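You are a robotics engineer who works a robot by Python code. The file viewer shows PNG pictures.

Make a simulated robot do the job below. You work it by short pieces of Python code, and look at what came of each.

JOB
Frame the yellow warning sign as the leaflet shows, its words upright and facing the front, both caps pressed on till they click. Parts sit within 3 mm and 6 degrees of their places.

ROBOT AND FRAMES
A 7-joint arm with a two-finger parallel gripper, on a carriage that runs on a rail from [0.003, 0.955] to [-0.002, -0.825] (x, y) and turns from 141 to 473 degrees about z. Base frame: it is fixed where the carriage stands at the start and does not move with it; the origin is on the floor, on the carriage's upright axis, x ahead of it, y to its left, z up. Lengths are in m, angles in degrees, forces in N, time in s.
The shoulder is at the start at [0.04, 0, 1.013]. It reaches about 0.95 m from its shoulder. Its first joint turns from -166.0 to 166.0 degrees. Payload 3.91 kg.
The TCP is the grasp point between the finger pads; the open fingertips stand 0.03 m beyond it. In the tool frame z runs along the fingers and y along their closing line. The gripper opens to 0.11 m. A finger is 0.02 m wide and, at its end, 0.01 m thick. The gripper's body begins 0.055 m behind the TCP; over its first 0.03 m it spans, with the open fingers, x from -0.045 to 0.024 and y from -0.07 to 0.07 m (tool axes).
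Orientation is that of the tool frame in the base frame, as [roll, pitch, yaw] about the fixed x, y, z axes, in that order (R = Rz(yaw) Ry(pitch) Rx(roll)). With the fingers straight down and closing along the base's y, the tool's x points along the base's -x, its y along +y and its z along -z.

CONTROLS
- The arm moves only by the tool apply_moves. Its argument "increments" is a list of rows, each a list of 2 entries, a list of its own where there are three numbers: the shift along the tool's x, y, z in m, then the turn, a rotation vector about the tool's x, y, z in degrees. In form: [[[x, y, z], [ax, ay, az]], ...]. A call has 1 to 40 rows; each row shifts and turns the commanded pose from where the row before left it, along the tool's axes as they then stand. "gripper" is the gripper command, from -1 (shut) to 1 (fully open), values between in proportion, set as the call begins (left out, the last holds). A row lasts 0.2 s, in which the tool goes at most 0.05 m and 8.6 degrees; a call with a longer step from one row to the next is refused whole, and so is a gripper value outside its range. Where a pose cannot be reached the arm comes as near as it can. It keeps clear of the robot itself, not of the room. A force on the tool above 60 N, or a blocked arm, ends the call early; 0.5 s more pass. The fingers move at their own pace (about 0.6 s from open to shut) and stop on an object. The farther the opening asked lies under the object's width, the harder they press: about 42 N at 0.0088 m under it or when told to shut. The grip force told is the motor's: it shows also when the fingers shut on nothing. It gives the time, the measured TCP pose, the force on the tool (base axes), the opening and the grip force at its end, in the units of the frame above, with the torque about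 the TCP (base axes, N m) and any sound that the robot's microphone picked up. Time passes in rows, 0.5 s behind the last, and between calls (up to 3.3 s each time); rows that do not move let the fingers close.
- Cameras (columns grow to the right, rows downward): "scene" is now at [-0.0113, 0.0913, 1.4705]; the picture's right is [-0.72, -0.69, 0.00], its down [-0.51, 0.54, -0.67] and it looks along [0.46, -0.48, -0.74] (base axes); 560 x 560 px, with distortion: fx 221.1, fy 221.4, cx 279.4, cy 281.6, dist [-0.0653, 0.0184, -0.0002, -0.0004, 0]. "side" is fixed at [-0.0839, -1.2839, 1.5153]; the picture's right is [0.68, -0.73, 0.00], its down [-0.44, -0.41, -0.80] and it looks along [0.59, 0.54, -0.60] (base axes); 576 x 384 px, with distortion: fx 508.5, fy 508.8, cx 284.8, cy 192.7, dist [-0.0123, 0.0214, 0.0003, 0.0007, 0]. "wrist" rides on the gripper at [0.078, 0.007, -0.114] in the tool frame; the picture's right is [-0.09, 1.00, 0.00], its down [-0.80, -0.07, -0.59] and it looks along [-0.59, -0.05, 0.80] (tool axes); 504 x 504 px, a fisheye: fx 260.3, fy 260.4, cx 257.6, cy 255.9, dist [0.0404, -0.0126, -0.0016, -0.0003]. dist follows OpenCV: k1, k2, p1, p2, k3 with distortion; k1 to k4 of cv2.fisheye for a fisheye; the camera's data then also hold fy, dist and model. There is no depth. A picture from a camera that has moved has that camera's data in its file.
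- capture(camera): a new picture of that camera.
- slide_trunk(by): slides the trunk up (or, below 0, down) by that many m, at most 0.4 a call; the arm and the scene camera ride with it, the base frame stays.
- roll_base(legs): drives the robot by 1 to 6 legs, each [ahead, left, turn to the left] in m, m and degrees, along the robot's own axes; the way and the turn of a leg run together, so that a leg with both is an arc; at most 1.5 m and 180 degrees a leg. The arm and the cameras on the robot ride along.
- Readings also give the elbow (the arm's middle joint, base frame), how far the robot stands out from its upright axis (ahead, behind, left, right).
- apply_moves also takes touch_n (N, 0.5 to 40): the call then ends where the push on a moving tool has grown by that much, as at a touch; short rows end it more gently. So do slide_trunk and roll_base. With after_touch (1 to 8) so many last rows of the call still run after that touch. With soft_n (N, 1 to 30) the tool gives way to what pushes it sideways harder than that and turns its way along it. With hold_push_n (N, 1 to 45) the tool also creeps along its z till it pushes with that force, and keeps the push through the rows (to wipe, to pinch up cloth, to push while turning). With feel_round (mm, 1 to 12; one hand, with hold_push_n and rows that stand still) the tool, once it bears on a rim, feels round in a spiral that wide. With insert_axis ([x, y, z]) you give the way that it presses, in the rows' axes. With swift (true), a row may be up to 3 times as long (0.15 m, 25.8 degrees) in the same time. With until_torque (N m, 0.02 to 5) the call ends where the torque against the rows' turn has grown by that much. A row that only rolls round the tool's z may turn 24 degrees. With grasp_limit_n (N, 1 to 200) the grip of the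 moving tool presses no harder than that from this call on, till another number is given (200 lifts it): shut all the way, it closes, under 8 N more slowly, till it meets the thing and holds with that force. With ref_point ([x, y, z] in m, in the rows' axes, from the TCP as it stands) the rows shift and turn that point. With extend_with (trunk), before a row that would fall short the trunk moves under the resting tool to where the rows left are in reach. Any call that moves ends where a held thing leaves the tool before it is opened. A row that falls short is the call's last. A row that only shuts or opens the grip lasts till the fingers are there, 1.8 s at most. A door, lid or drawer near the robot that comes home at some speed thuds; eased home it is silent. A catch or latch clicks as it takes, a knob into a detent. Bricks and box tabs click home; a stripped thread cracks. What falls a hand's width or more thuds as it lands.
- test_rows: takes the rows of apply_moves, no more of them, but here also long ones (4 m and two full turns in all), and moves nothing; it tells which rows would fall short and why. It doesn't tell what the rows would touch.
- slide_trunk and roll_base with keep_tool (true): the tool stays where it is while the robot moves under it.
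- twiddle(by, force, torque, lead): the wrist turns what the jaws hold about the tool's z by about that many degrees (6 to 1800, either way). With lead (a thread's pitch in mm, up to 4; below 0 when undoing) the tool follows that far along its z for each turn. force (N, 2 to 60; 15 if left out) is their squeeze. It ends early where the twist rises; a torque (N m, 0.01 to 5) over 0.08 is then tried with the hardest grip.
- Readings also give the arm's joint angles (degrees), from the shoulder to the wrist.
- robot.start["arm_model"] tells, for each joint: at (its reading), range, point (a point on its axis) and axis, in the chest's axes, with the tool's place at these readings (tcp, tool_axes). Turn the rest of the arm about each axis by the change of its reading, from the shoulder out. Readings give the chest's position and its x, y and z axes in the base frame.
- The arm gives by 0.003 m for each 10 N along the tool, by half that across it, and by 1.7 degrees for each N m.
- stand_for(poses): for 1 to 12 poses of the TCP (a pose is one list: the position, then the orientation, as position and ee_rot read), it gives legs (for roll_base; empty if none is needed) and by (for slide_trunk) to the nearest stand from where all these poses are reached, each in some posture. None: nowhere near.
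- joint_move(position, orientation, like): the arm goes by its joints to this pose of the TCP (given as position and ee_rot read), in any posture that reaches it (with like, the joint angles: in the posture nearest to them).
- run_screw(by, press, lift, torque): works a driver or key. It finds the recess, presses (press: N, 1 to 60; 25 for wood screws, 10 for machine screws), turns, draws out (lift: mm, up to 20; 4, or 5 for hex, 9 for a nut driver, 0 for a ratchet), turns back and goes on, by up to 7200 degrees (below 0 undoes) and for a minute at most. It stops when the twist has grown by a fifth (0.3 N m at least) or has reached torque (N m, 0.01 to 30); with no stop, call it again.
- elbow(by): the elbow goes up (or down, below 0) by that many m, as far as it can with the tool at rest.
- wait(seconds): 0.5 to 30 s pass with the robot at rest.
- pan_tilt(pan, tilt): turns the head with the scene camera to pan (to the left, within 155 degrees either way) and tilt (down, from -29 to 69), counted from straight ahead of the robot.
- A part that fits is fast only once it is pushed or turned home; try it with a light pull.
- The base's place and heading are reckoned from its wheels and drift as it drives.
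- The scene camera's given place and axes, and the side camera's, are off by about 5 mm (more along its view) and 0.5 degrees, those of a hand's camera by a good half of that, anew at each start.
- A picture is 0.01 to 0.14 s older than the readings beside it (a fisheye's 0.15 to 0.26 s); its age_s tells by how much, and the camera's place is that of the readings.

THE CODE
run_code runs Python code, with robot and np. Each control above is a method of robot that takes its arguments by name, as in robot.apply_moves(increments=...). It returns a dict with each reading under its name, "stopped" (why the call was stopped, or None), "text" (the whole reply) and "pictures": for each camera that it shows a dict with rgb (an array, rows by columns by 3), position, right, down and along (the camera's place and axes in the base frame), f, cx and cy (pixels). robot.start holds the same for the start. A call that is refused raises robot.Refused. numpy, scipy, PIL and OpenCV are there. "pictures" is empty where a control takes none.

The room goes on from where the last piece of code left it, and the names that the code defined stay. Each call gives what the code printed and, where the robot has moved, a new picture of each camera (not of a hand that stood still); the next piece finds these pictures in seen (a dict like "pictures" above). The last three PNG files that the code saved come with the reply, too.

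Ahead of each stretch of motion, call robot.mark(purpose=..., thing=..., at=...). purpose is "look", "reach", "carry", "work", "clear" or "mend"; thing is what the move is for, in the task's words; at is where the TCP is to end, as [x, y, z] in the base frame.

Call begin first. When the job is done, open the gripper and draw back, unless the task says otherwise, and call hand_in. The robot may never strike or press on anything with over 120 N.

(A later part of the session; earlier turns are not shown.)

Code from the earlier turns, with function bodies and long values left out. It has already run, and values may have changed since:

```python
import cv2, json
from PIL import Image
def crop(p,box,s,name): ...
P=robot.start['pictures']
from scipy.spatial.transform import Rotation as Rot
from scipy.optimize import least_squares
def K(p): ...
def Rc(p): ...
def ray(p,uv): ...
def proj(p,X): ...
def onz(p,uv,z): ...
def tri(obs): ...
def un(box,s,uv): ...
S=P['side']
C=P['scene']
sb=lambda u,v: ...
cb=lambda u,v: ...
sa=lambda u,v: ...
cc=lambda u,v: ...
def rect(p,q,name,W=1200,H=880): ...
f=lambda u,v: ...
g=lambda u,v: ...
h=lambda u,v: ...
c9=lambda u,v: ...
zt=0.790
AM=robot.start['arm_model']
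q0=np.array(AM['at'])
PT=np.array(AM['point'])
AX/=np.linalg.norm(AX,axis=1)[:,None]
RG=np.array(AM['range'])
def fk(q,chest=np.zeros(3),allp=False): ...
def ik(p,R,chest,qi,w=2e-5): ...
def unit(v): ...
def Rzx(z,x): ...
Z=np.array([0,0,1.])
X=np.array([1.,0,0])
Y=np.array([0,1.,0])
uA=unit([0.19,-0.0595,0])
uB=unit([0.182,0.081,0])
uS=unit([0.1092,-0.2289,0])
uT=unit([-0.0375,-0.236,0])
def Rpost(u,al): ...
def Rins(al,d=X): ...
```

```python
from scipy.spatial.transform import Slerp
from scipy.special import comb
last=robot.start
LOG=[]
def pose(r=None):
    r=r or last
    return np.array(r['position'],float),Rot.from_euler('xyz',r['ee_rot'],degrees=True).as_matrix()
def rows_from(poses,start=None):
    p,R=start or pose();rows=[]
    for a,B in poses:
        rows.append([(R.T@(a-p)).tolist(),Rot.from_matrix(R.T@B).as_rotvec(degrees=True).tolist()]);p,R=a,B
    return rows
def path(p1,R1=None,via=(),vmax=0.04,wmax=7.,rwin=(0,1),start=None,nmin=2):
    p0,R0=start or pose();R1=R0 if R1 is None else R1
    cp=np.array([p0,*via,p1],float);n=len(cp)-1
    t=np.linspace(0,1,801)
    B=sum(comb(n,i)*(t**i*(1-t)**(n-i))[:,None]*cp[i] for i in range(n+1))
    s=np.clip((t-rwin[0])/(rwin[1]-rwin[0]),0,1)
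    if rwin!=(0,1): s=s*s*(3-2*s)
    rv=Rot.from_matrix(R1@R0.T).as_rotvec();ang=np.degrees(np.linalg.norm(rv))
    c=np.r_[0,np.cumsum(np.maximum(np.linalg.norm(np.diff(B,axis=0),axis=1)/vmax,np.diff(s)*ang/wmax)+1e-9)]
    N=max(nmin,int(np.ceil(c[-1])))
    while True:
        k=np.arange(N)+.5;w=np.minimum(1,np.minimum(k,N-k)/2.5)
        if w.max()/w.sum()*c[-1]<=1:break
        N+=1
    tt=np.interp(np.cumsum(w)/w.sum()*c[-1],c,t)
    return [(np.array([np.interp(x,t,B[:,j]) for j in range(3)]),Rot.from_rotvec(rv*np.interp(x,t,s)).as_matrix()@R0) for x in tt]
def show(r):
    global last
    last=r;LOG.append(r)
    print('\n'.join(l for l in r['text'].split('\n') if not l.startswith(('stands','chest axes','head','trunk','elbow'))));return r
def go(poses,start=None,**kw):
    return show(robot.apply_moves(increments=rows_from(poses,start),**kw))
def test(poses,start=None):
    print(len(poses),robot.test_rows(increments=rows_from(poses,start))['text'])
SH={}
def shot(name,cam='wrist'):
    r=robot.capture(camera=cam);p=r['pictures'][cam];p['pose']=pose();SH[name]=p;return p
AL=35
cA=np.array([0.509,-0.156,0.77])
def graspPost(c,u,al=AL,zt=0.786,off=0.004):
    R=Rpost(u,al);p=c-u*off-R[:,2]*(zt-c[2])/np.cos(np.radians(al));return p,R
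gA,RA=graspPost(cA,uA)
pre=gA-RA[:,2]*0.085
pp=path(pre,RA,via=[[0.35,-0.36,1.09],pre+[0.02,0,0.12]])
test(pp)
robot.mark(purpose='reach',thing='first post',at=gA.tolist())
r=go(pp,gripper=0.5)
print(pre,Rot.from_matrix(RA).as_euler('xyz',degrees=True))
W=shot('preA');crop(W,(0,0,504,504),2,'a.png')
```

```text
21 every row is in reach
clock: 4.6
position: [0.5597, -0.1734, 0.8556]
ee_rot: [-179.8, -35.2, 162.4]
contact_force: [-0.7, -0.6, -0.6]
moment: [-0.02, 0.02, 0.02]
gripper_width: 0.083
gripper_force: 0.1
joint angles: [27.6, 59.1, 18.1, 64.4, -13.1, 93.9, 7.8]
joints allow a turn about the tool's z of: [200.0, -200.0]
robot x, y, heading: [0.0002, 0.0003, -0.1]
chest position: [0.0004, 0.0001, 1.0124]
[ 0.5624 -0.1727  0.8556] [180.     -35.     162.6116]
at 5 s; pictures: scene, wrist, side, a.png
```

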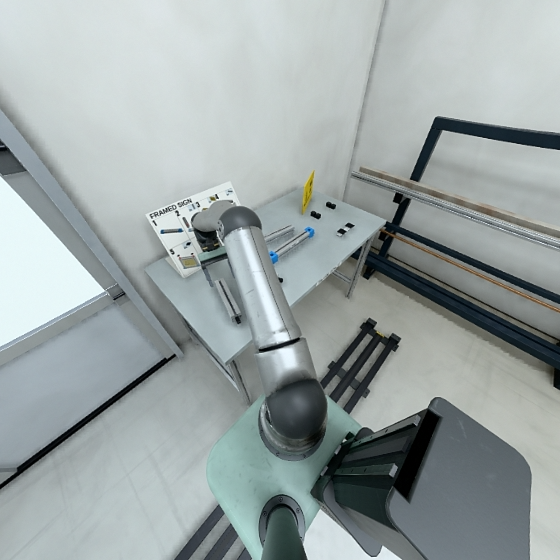

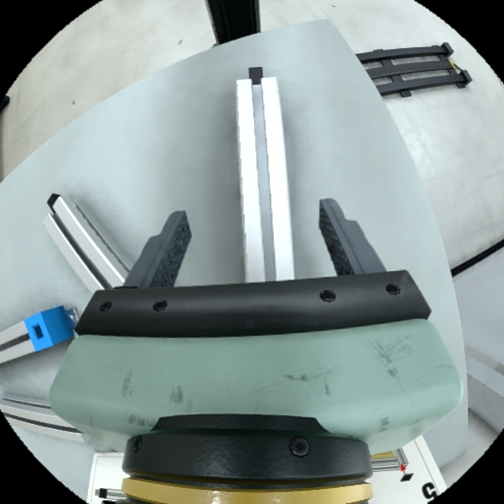

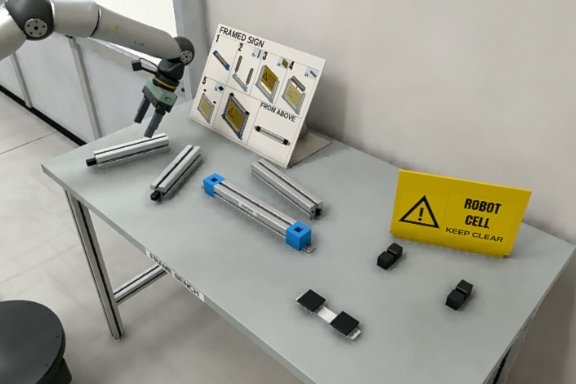

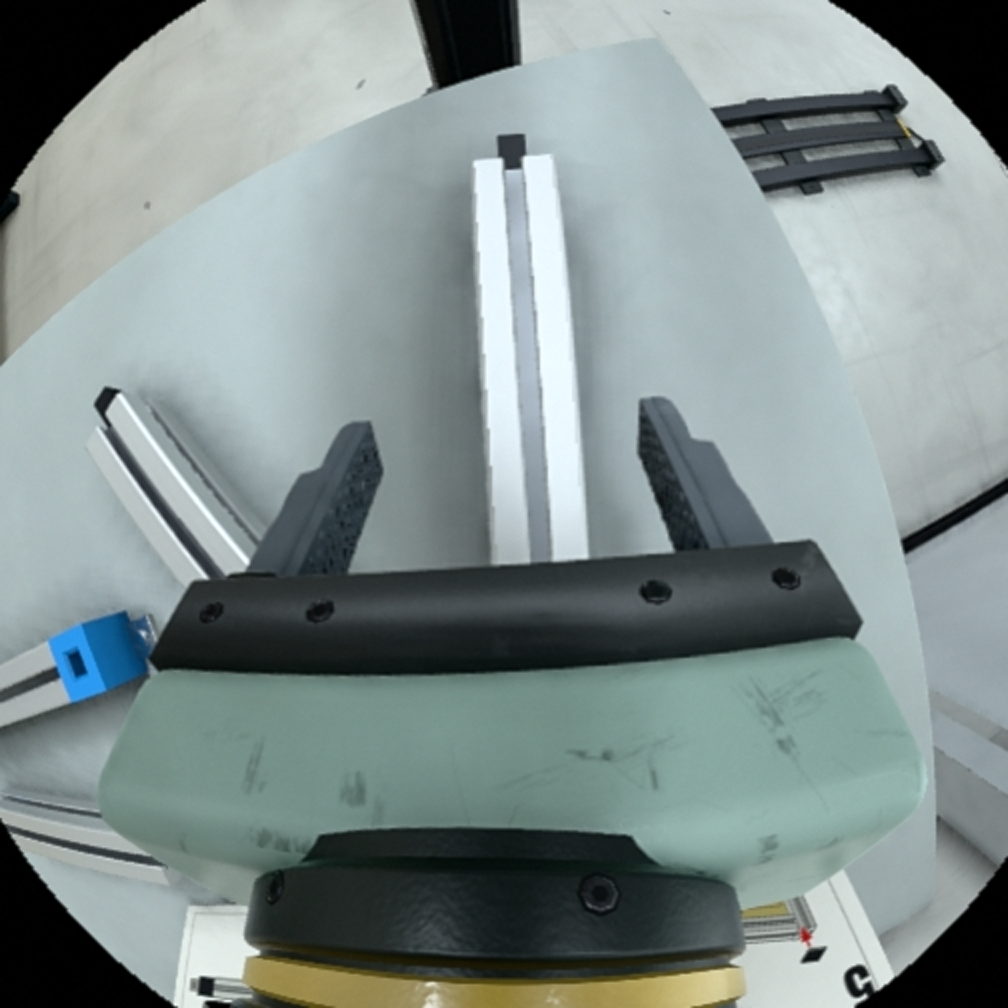

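```python
C2=shot('scene2','scene')
r=robot.capture(camera='wrist');print(r['text'])
p,R=pose()
print('cam in tool',R.T@(W['position']-p),'\n',R.T@Rc(W))
p_,R_=pose(robot.start);print('cam in tool',R_.T@(P['wrist']['position']-p_),'\n',R_.T@Rc(P['wrist']))
def overlay(p,segs,box,s,name,pts=(),gam=1.):
    x0,y0,x1,y1=box
    im=p['rgb'][y0:y1,x0:x1]
    if gam!=1: im=(255*(im/255.)**gam).astype(np.uint8)
    c=cv2.resize(im,None,fx=s,fy=s,interpolation=cv2.INTER_CUBIC).copy()
    T=lambda Q:((np.atleast_2d(proj(p,Q))-[x0,y0]+.5)*s-.5)
    for a,b in segs:
        uv=T(np.linspace(a,b,20));cv2.polylines(c,[np.int32(uv*16)],False,(255,0,0),1,cv2.LINE_AA,4)
    for q in pts:
        u=T(q)[0];cv2.circle(c,(int(u[0]*16),int(u[1]*16)),48,(0,255,0),1,cv2.LINE_AA,4)
    Image.fromarray(c).save(name)
def boxsegs(c,R,hs):
    import itertools
    V={s:np.array(c)+R@(np.array(s)*hs) for s in itertools.product((-1,1),repeat=3)}
    return [(V[a],V[b]) for a in V for b in V if a<b and sum(x!=y for x,y in zip(a,b))==1]
def ortho(p,o,ex,ey,xr,yr,res,name=None,gam=1.,grid=None):
    xs=np.arange(xr[0],xr[1],res);ys=np.arange(yr[0],yr[1],res)
    G=np.array(o)+xs[None,:,None]*np.array(ex)+ys[:,None,None]*np.array(ey)
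    uv=proj(p,G.reshape(-1,3)).reshape(len(ys),len(xs),2).astype(np.float32)
    im=cv2.remap(p['rgb'],uv[...,0],uv[...,1],cv2.INTER_CUBIC)
    if gam!=1: im=(255*(im/255.)**gam).astype(np.uint8)
    if name:
        d=im.copy()
        if grid:
            for x in np.arange(np.ceil(xr[0]/grid),xr[1]/grid):
                i=int(round((x*grid-xr[0])/res));d[::6,min(i,d.shape[1]-1)]=(255,0,0);cv2.putText(d,'%d'%round(x*grid*1000),(i+2,12),0,.4,(255,0,0))
            for y in np.arange(np.ceil(yr[0]/grid),yr[1]/grid):
                i=int(round((y*grid-yr[0])/res));d[min(i,d.shape[0]-1),::6]=(255,0,0);cv2.putText(d,'%d'%round(y*grid*1000),(2,i-2),0,.4,(255,0,0))
        Image.fromarray(d).save(name)
    return im,xs,ys
w=last['gripper_width']
segs=boxsegs(p+R@[0,w/2+.005,0.005],R,[.01,.005,.025])+boxsegs(p+R@[0,-w/2-.005,0.005],R,[.01,.005,.025])
segs+=boxsegs(cA,Rzx(Z,uA),[.1,.02,.02])
overlay(W,segs,(130,50,390,300),4,'a.png')
ortho(W,cA+[0,0,.02],np.cross(Z,uA),uA,(-.06,.06),(-.14,.04),0.0002,'b.png',grid=0.01)
crop(C2,(290,165,370,250),11,'c.png')
```

```text
taken
cam in tool [ 0.0764  0.0082 -0.1139] 
 [[-0.0867 -0.8013 -0.5919]
 [ 0.9962 -0.0704 -0.0506]
 [-0.0011 -0.5941  0.8044]]
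cam in tool [ 0.078   0.0068 -0.1137] 
 [[-0.088  -0.8015 -0.5915]
 [ 0.9961 -0.0706 -0.0525]
 [ 0.0003 -0.5938  0.8046]]
at 5 s; pictures: a.png, b.png, c.png
```

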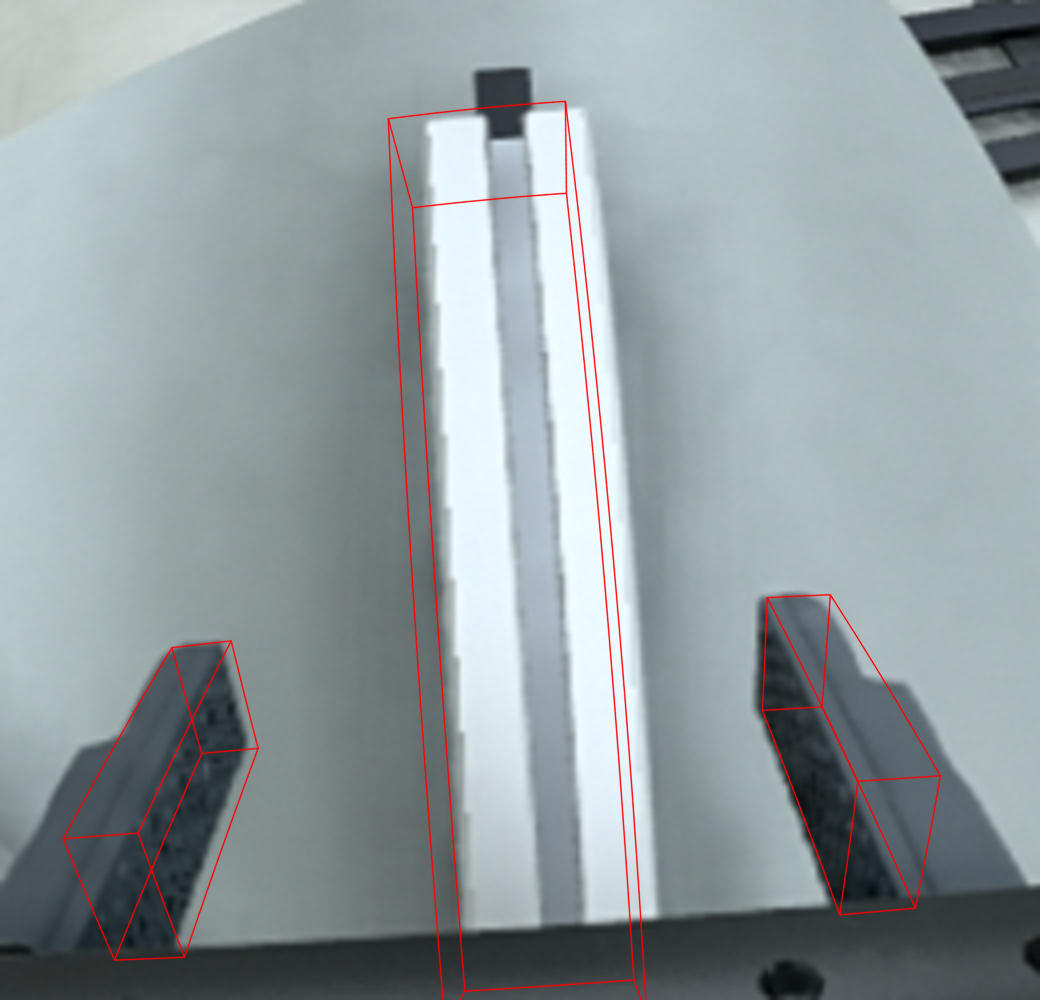

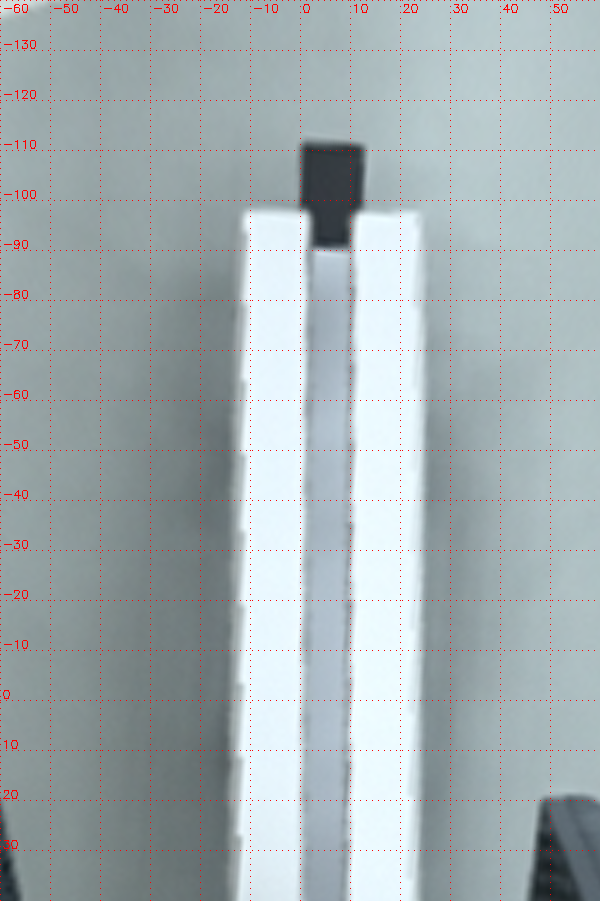

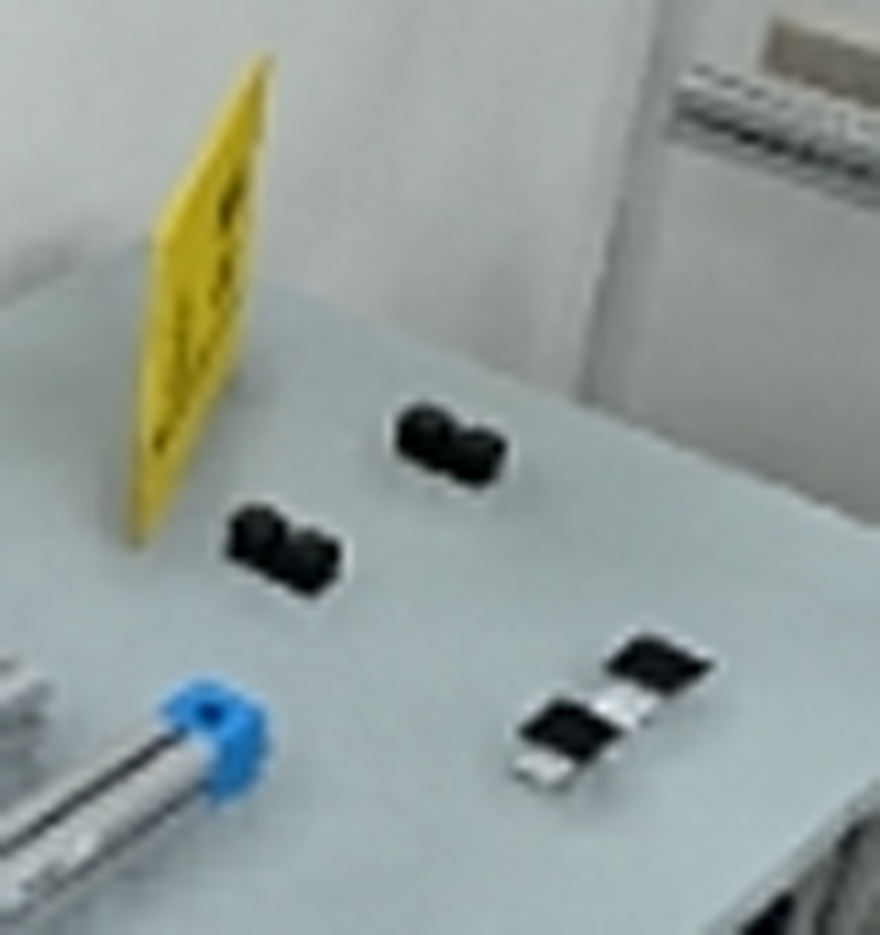

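```python
tC0=R_.T@(P['wrist']['position']-p_);RC0=R_.T@Rc(P['wrist'])
def toolpose(pic):
    R=Rc(pic)@RC0.T;return pic['position']-R@tC0,R
print(toolpose(W)[0],Rot.from_matrix(toolpose(W)[1]).as_euler('xyz',degrees=True))
print(toolpose(r['pictures']['wrist'])[0],toolpose(LOG[0]['pictures']['wrist'])[0] if 'wrist' in LOG[0]['pictures'] else None, r.keys())
def tiles(items,s,name,gam=1.,cols=2):
    ims=[]
    for p,(x0,y0,x1,y1) in items:
        im=(255*(p['rgb'][y0:y1,x0:x1]/255.)**gam).astype(np.uint8)
        ims.append(cv2.resize(im,None,fx=s,fy=s,interpolation=cv2.INTER_CUBIC))
    rows=[np.hstack(ims[i:i+cols]) for i in range(0,len(ims),cols)]
    Image.fromarray(np.vstack(rows)).save(name)
W0=P['wrist']
tiles([(W0,(135,200,185,250)),(W0,(325,188,375,238)),(W,(155,200,205,250)),(W,(305,188,355,238))],10,'a.png',gam=0.7)
```

```text
[ 0.5617 -0.1723  0.8548] [-179.9324  -35.1732  162.4902]
[ 0.5617 -0.1723  0.8548] None dict_keys(['stopped', 'text', 'taken', 'pictures'])
at 5 s; pictures: a.png
```

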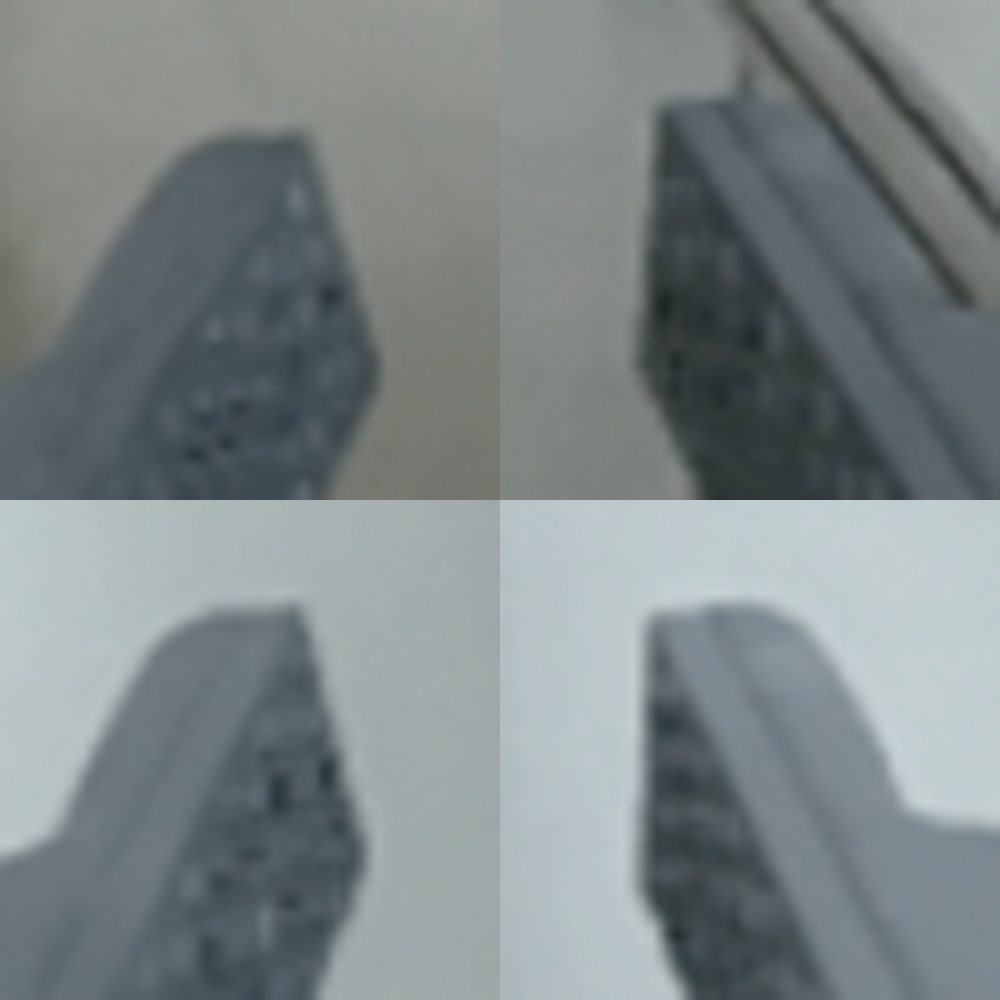

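```python
FO=[([.01,-.055,.03],un((135,200),10,(306,130))),([-.01,-.055,.03],un((135,200),10,(381,372))),([.01,.055,.03],un((325,188),10,(158,103))),([-.01,.055,.03],un((325,188),10,(137,372))),
([.01,-.0413,.03],un((155,200),10,(302,103))),([-.01,-.0413,.03],un((155,200),10,(368,360))),([.01,.0413,.03],un((305,188),10,(148,113))),([-.01,.0413,.03],un((305,188),10,(137,393)))]
def mk(pic,pos,R):
    q=dict(pic);q['position']=pos;q['right'],q['down'],q['along']=R.T;return q
CAL=np.zeros(6)
def camtool(pic,c=None):
    c=CAL if c is None else c
    return mk(pic,tC0+c[:3],Rot.from_rotvec(c[3:6]).as_matrix()@RC0)
def cal(pic,c=None):
    p,R=toolpose(pic);t=camtool(pic,c);return mk(pic,p+R@t['position'],R@Rc(t))
def res(c):
    t=camtool(W,c)
    return np.r_[np.concatenate([(proj(t,a)-b)/0.4 for a,b in FO]),c[:3]/0.003,c[3:]/np.radians(.3)]
s=least_squares(res,np.zeros(6),x_scale=1e-3);CAL=s.x;print(CAL[:3]*1000,np.degrees(CAL[3:]),s.fun)
Wc=cal(W)
ortho(Wc,cA+[0,0,.02],np.cross(Z,uA),uA,(-.06,.06),(-.14,.04),0.0002,'b.png',grid=0.01)
ortho(Wc,[0.556,-0.452,.79],Y,X,(-.08,.06),(-.06,.06),0.0002,'a.png',grid=0.01)
def cur():
    return toolpose(robot.capture(camera='wrist')['pictures']['wrist'])
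```

```text
[-1.5186  2.936   0.6613] [-0.0123 -0.3449 -0.1198] [-0.7063 -2.3368  0.2116  2.8098  0.6921 -0.908  -0.0001  2.0322  0.6867 -1.4888  1.4066  1.4678 -1.0649 -1.0085 -1.1017 -0.2347 -0.5062  0.9787  0.2204
 -0.0411 -1.1497 -0.3994]
at 5 s; pictures: b.png, a.png
```

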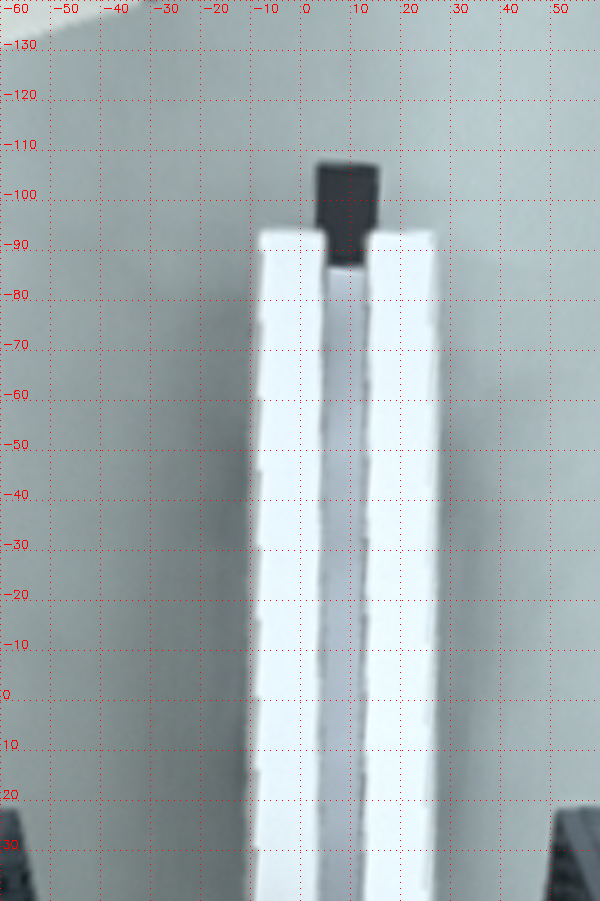

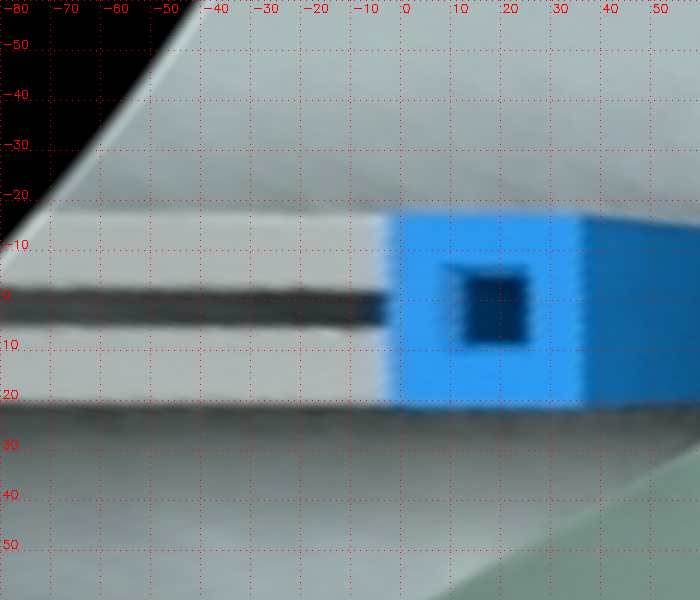

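```python
S2=shot('side2','side')
p,R=toolpose(W);w=0.0826
fs=lambda p,R,w:boxsegs(p+R@[0,w/2+.005,0.005],R,[.01,.005,.025])+boxsegs(p+R@[0,-w/2-.005,0.005],R,[.01,.005,.025])
overlay(S2,fs(p,R,w),(115,50,205,150),10,'a.png')
crop(W,(10,180,130,365),6,'b.png')
crop(W,(220,5,350,105),8,'c.png')
```

```text
at 5 s; pictures: a.png, b.png, c.png
```

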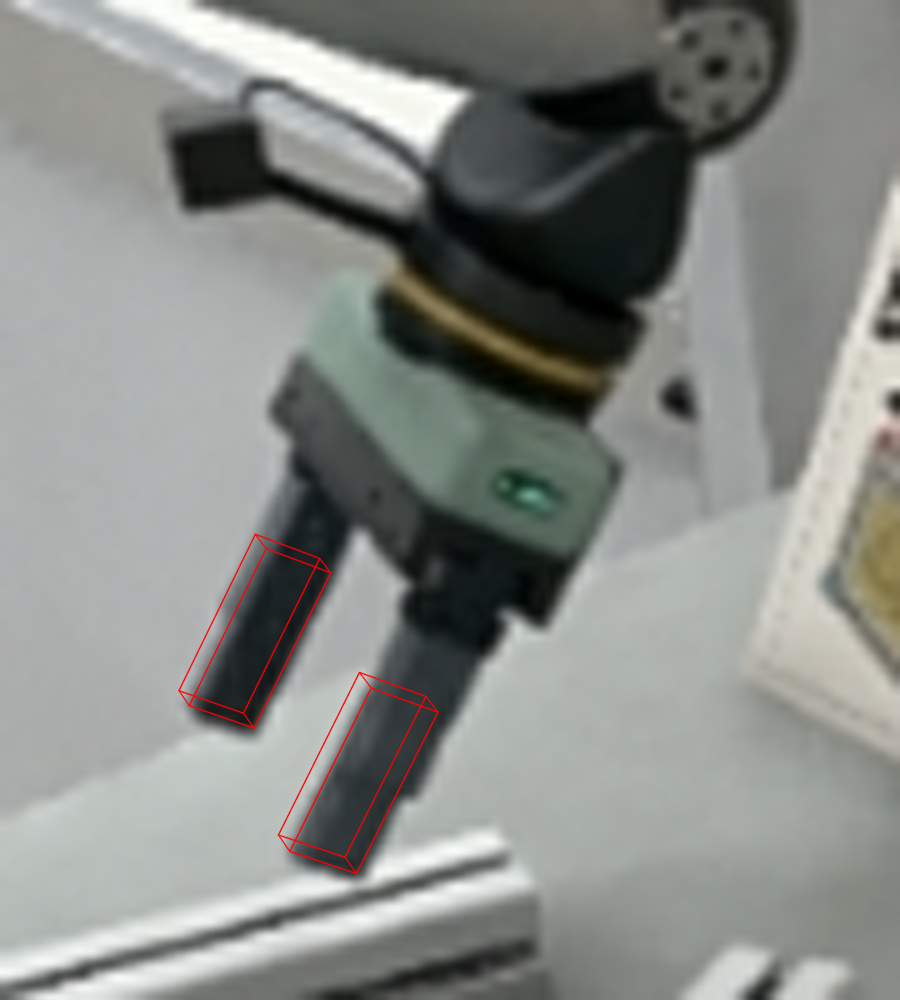

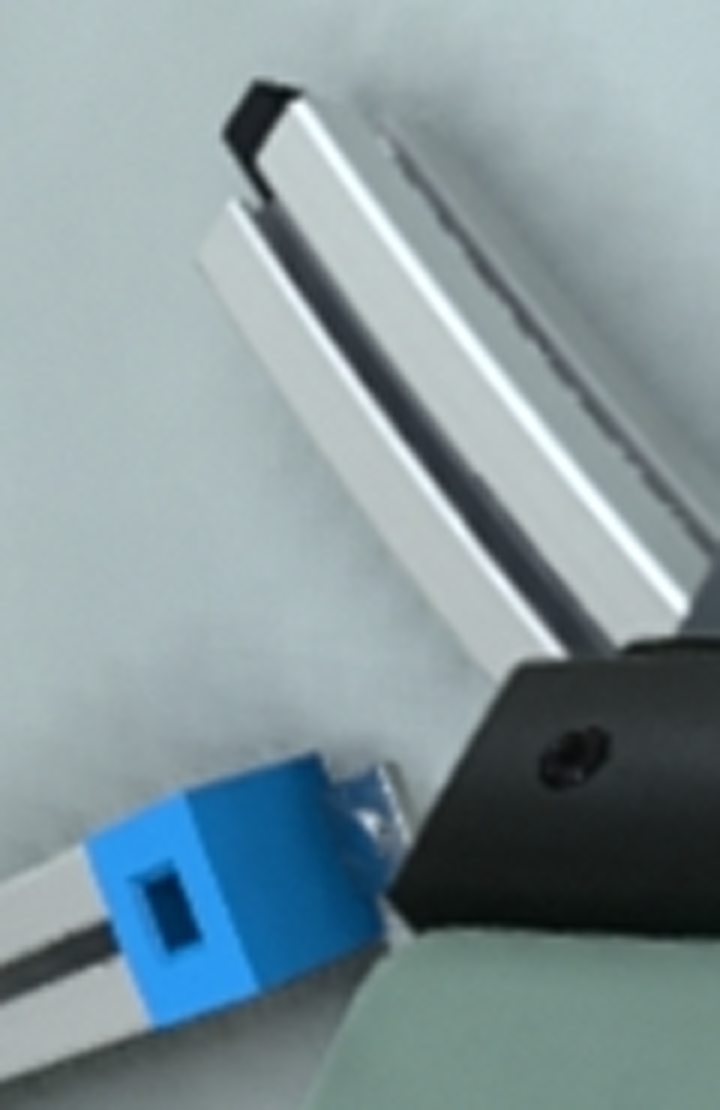

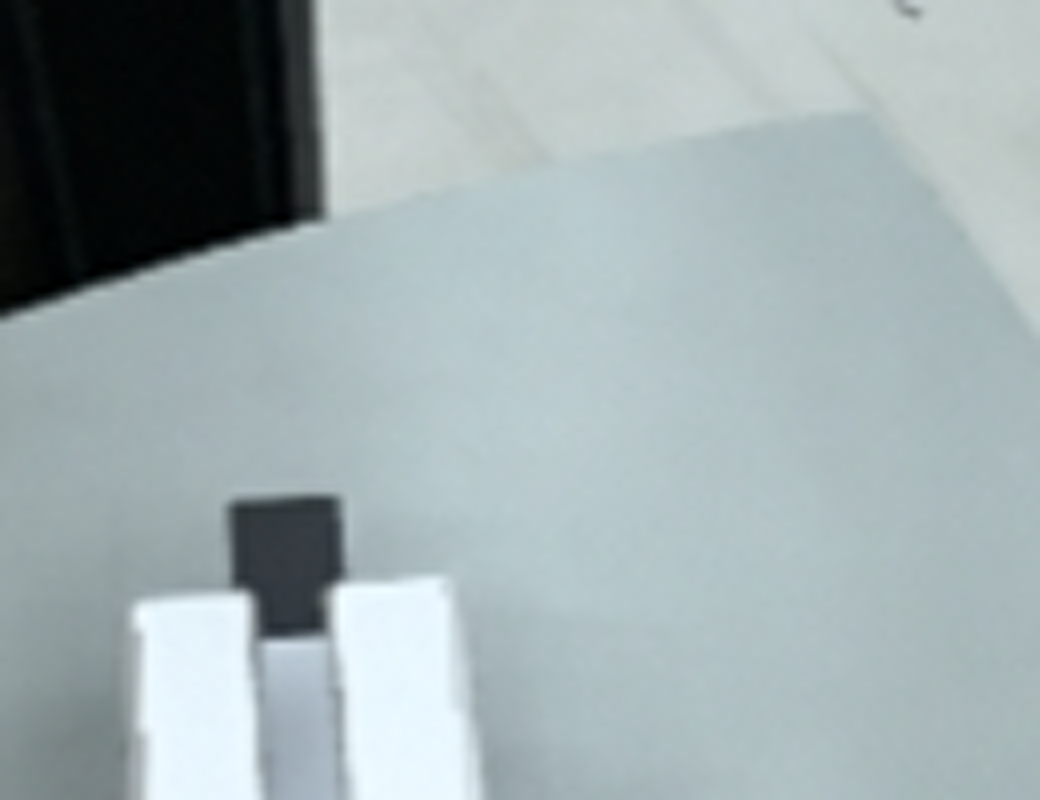

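```python
wb=lambda u,v:un((10,180),6,(u,v))
# base points in base-part frame: origin left hole at block top
a=.02
BO=[('w',W,[-a,-a,0],wb(83,840)),('w',W,[-a,a,0],wb(187,792)),('w',W,[a,a,0],wb(260,990)),('w',W,[a,-a,0],wb(155,1031)),('w',W,[-a,a,-.04],wb(318,751)),
('s',S,[a,a,0],f(161,182)),('s',S,[-a,a,0],f(64,240)),('s',S,[-a,-a,0],f(151,290)),('s',S,[a,-a,0],f(245,232)),('s',S,[-a,-a,-.04],f(158,390)),
('s',S,[a,a-.28,0],f(826,567)),('s',S,[-a,a-.28,0],f(726,635)),('s',S,[-a,-a-.28,0],f(836,700)),('s',S,[a,-a-.28,0],f(933,632)),('s',S,[-a,a-.28,-.04],f(727,745)),('s',S,[-a,-a-.28,-.04],f(836,810)),('s',S,[a,-a-.28,-.04],f(930,742)),
('c',C,[0,0,0],c9(601,357)),('c',C,[0,-.28,0],c9(938,132)),('c',C,[-a,a,-.04],c9(605,447)),('c',C,[a,a,0],c9(546,362)),('c',C,[a,-a,0],c9(600,321))]
pW,RW=toolpose(W);sx=lambda u,v:un((115,50),10,(u,v))
FS=[(pW+RW@[-.01,.0413,.03],sx(256,739)),(pW+RW@[.01,.0413,.03],sx(193,717)),(pW+RW@[-.01,-.049,.029],sx(360,880))]
TC=[('w',W,un((220,5),8,(868,110))),('c',C,(224,362.5)),('s',S,(40.5,164))]
def pert(pic,c): return mk(pic,pic['position']+c[:3],Rot.from_rotvec(c[3:6]).as_matrix()@Rc(pic))
def res(v):
    cw,cs,cc_=v[:6],v[6:12],v[12:18];o=v[18:21];Rb=Rot.from_euler('z',v[21]).as_matrix()
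    cam=lambda k,pic: cal(pic,cw) if k=='w' else pert(pic,cs if k=='s' else cc_)
    t=camtool(W,cw);out=[(proj(t,a)-b)/0.6 for a,b in FO]
    out+=[(proj(cam(k,pic),o+Rb@np.array(x))-uv)/0.35 for k,pic,x,uv in BO]
    out+=[(proj(cam('s',S),x)-uv)/0.5 for x,uv in FS]
    out+=[(proj(cam(k,pic),[v[22],v[23],o[2]-.04])-uv)/1. for k,pic,uv in TC]
    out+=[cw[:3]/.003,cw[3:]/.005,cs[:3]/.005,cs[3:]/.008,cc_[:3]/.005,cc_[3:]/.008]
    return np.concatenate(out)
s=least_squares(res,np.r_[np.zeros(18),.556,-.45,.79,0,.32,.01],x_scale=1e-3);v=s.x
sd=np.sqrt(np.diag(np.linalg.inv(s.jac.T@s.jac)))
print(v[:6],v[6:12],v[12:18],v[18:],sd[18:],np.round(s.fun,1),sep='\n')
CAL=v[:6].copy();CS=v[6:12].copy();CC=v[12:18].copy();ZT=v[20]-.04
ortho(cal(W),[cA[0],cA[1],ZT+.04],np.cross(Z,uA),uA,(-.06,.06),(-.14,.04),0.0002,'b.png',grid=0.01)
```

```text
[-0.0013  0.0036  0.0004  0.0034 -0.0064 -0.0016]
[ 0.0009  0.0078 -0.0032  0.0041  0.0044 -0.0047]
[ 0.0002  0.0024 -0.0018  0.0053  0.0019  0.0017]
[ 0.5583 -0.4435  0.7849 -0.0027  0.322   0.015 ]
[0.0007 0.001  0.0008 0.0038 0.0017 0.0017]
[-0.1 -1.7  0.5  1.6  0.2 -0.4 -0.2  1.5  0.7 -1.1  1.1  0.7 -1.  -0.5 -1.  -0.1  0.1  0.5 -1.6 -0.8 -0.   1.2 -0.3 -0.6  1.7  0.4  0.1  1.2 -0.1 -0.2 -0.9
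 -0.   0.4  0.8  0.7  1.5 -0.9 -0.3  0.2  0.3  0.2  0.5  0.  -1.   0.1 -0.1 -0.4  0.4 -0.2 -1.4 -0.1  0.2  0.4 -0.5 -0.8  1.4  0.  -1.1  0.3  0.4  0.5 -0.5
  0.1 -0.6  0.4 -1.1  0.2 -0.5  0.3 -0.6  0.1 -0.3 -0.4  1.2  0.1  0.7 -1.3 -0.3  0.2  1.6 -0.6  0.5  0.6 -0.6  0.   0.5 -0.4  0.7  0.2  0.2]
at 5 s; pictures: b.png
```

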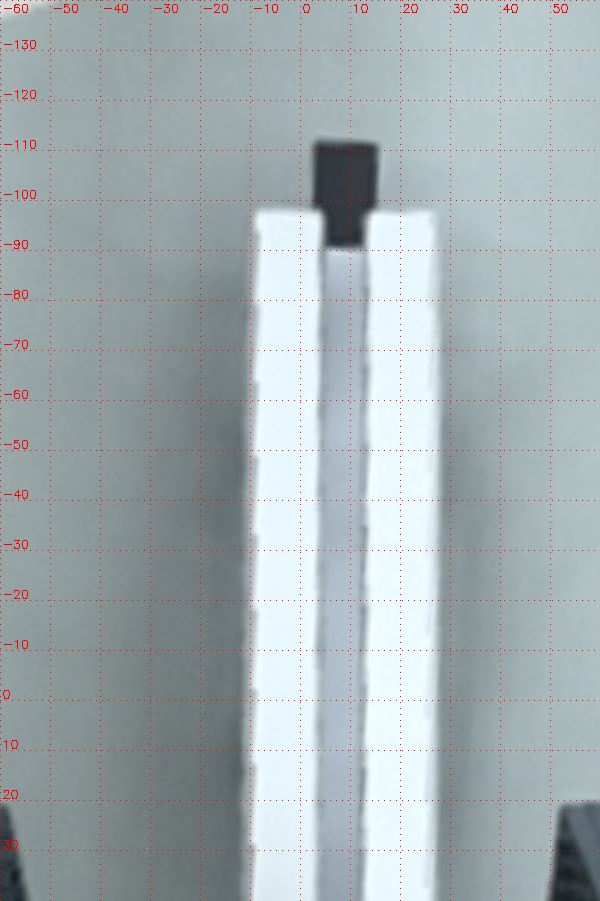

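```python
nA=np.cross(Z,uA)
cA2=np.array([cA[0],cA[1],ZT+.02])+nA*0.0078+uA*0.002;uA2=unit(uA-nA*0.009)
gA,RA=graspPost(cA2,uA2,zt=ZT+0.0355)
st=cur()
robot.mark(purpose='reach',thing='first post',at=gA.tolist())
r=go(path(gA,RA,via=[gA-RA[:,2]*0.04],vmax=0.025,start=st),start=st)
W=shot('atA');print(gA,toolpose(W)[0]);crop(W,(0,0,504,504),2,'a.png')
ortho(cal(W),cA2+[0,0,.02],np.cross(Z,uA2),uA2,(-.06,.06),(-.14,.04),0.0002,'b.png',grid=0.01)
```

```text
clock: 6.2
position: [0.5222, -0.1521, 0.7822]
ee_rot: [179.5, -34.8, 162.3]
contact_force: [2.3, 3.5, 1.6]
moment: [0.03, -0.03, -0.01]
gripper_width: 0.0834
gripper_force: 1.6
joint angles: [28.2, 59.6, 17.4, 77.3, -12.8, 80.3, 9.6]
joints allow a turn about the tool's z of: [210.0, -210.0]
robot x, y, heading: [0.0002, 0.0003, -0.1]
chest position: [0.0003, 0.0002, 1.0123]
[ 0.5198 -0.1513  0.7804] [ 0.5235 -0.1513  0.7825]
at 6 s; pictures: scene, wrist, side, a.png, b.png
```

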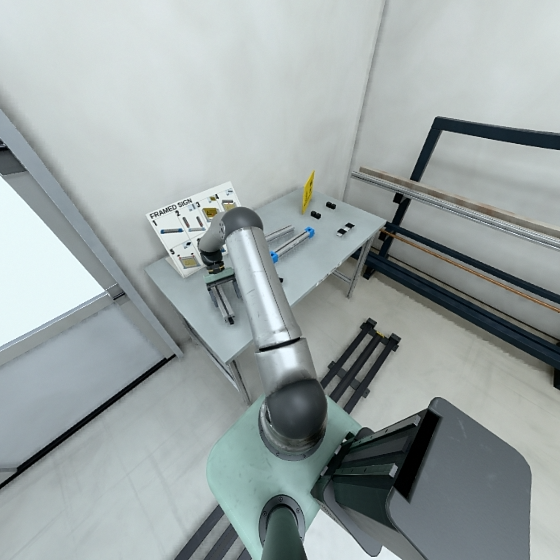

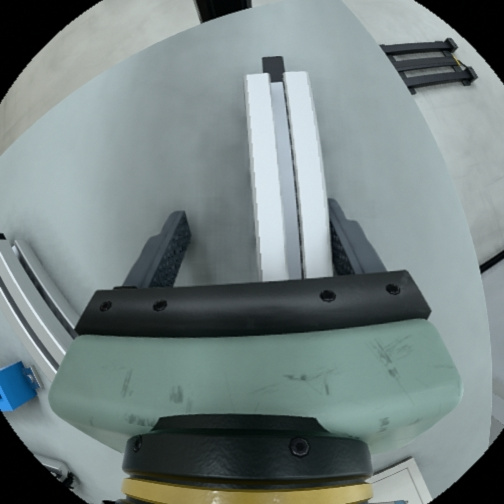

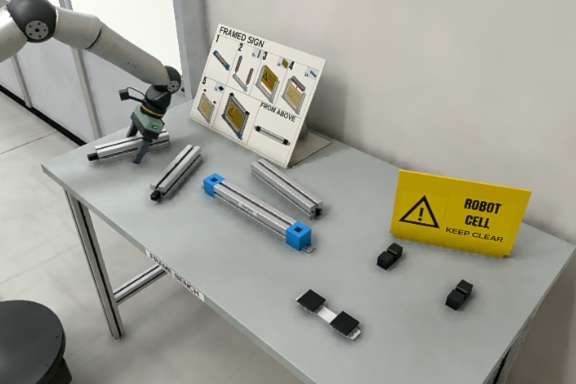

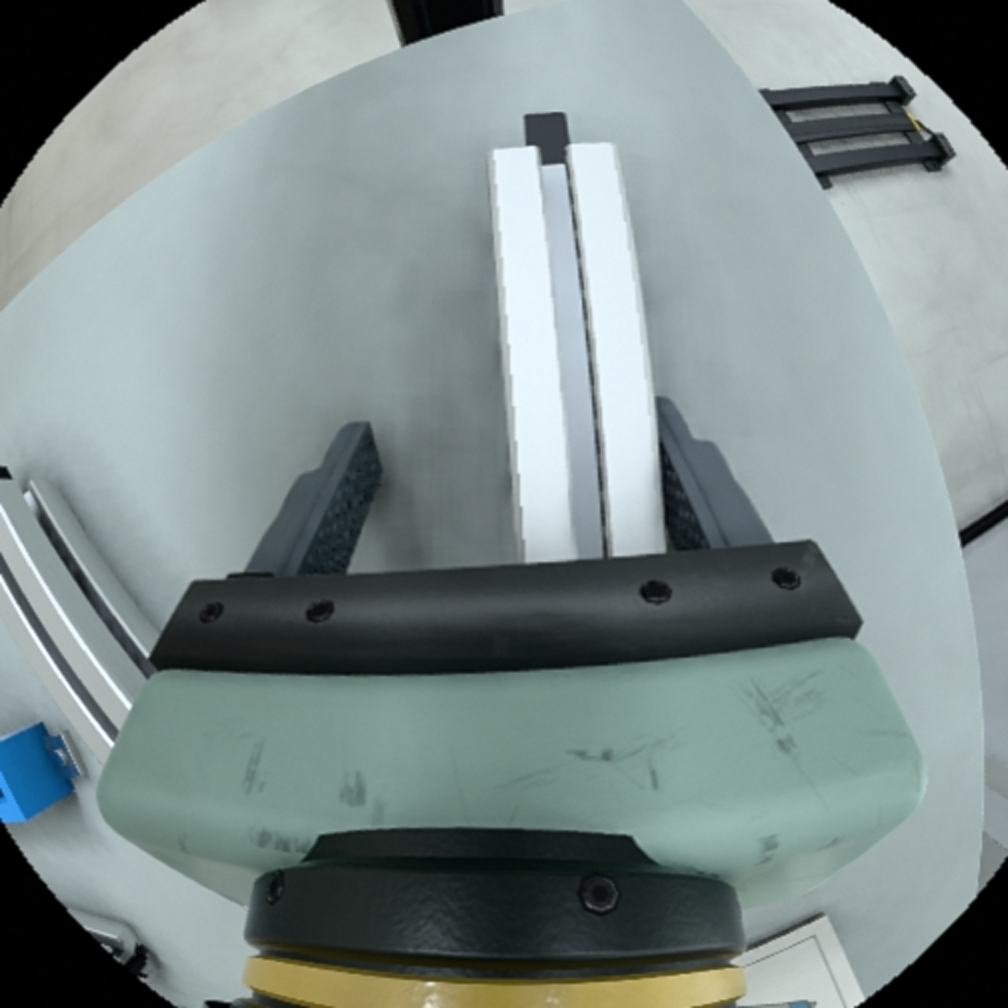

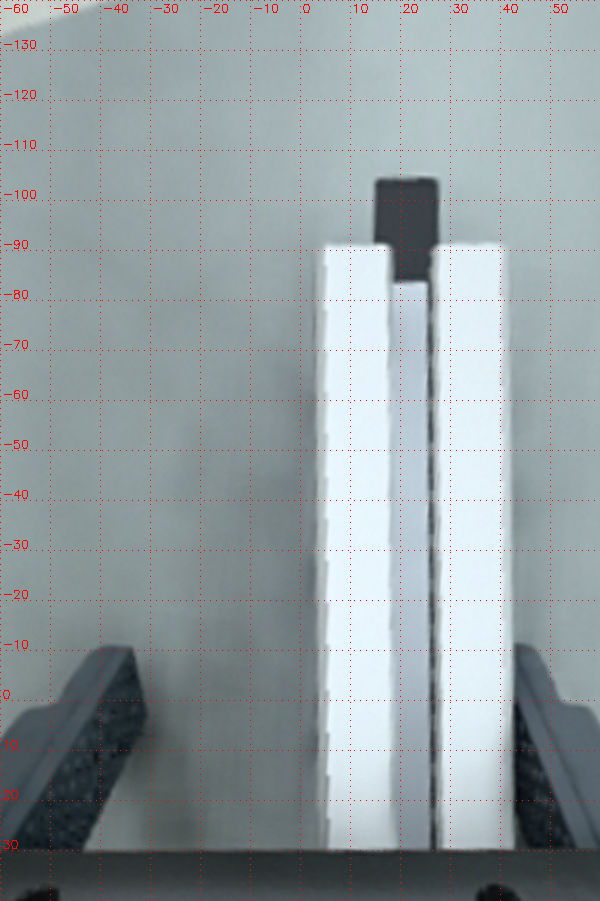

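```python
r=show(robot.wait(seconds=0.5))
W=shot('atA2');print(toolpose(W)[0])
ortho(cal(W),cA2+[0,0,.02],np.cross(Z,uA2),uA2,(-.06,.06),(-.14,.04),0.0002,'b.png',grid=0.01)
S3=shot('side3','side')
tiles([(S,(70,90,230,210)),(S3,(70,90,230,210))],6,'a.png',cols=1)
d=np.abs(S3['rgb'].astype(int)-S['rgb']).clip(0,60)*4;Image.fromarray(cv2.resize(d.astype(np.uint8),None,fx=2,fy=2)).save('c.png')
```

```text
clock: 6.7
position: [0.5213, -0.1524, 0.7811]
ee_rot: [179.7, -34.8, 162.2]
contact_force: [0.0, 1.1, 0.5]
mean force: [1.66, 2.47, 0.31]
moment: [0.0, 0.01, -0.01]
gripper_width: 0.0827
gripper_force: 0.2
joint angles: [28.2, 59.6, 17.3, 77.4, -12.8, 80.3, 9.6]
robot x, y, heading: [0.0001, 0.0003, -0.1]
chest position: [0.0002, 0.0001, 1.0123]
[ 0.5235 -0.1526  0.7817]
at 7 s; pictures: scene, wrist, side, b.png, a.png, c.png
```

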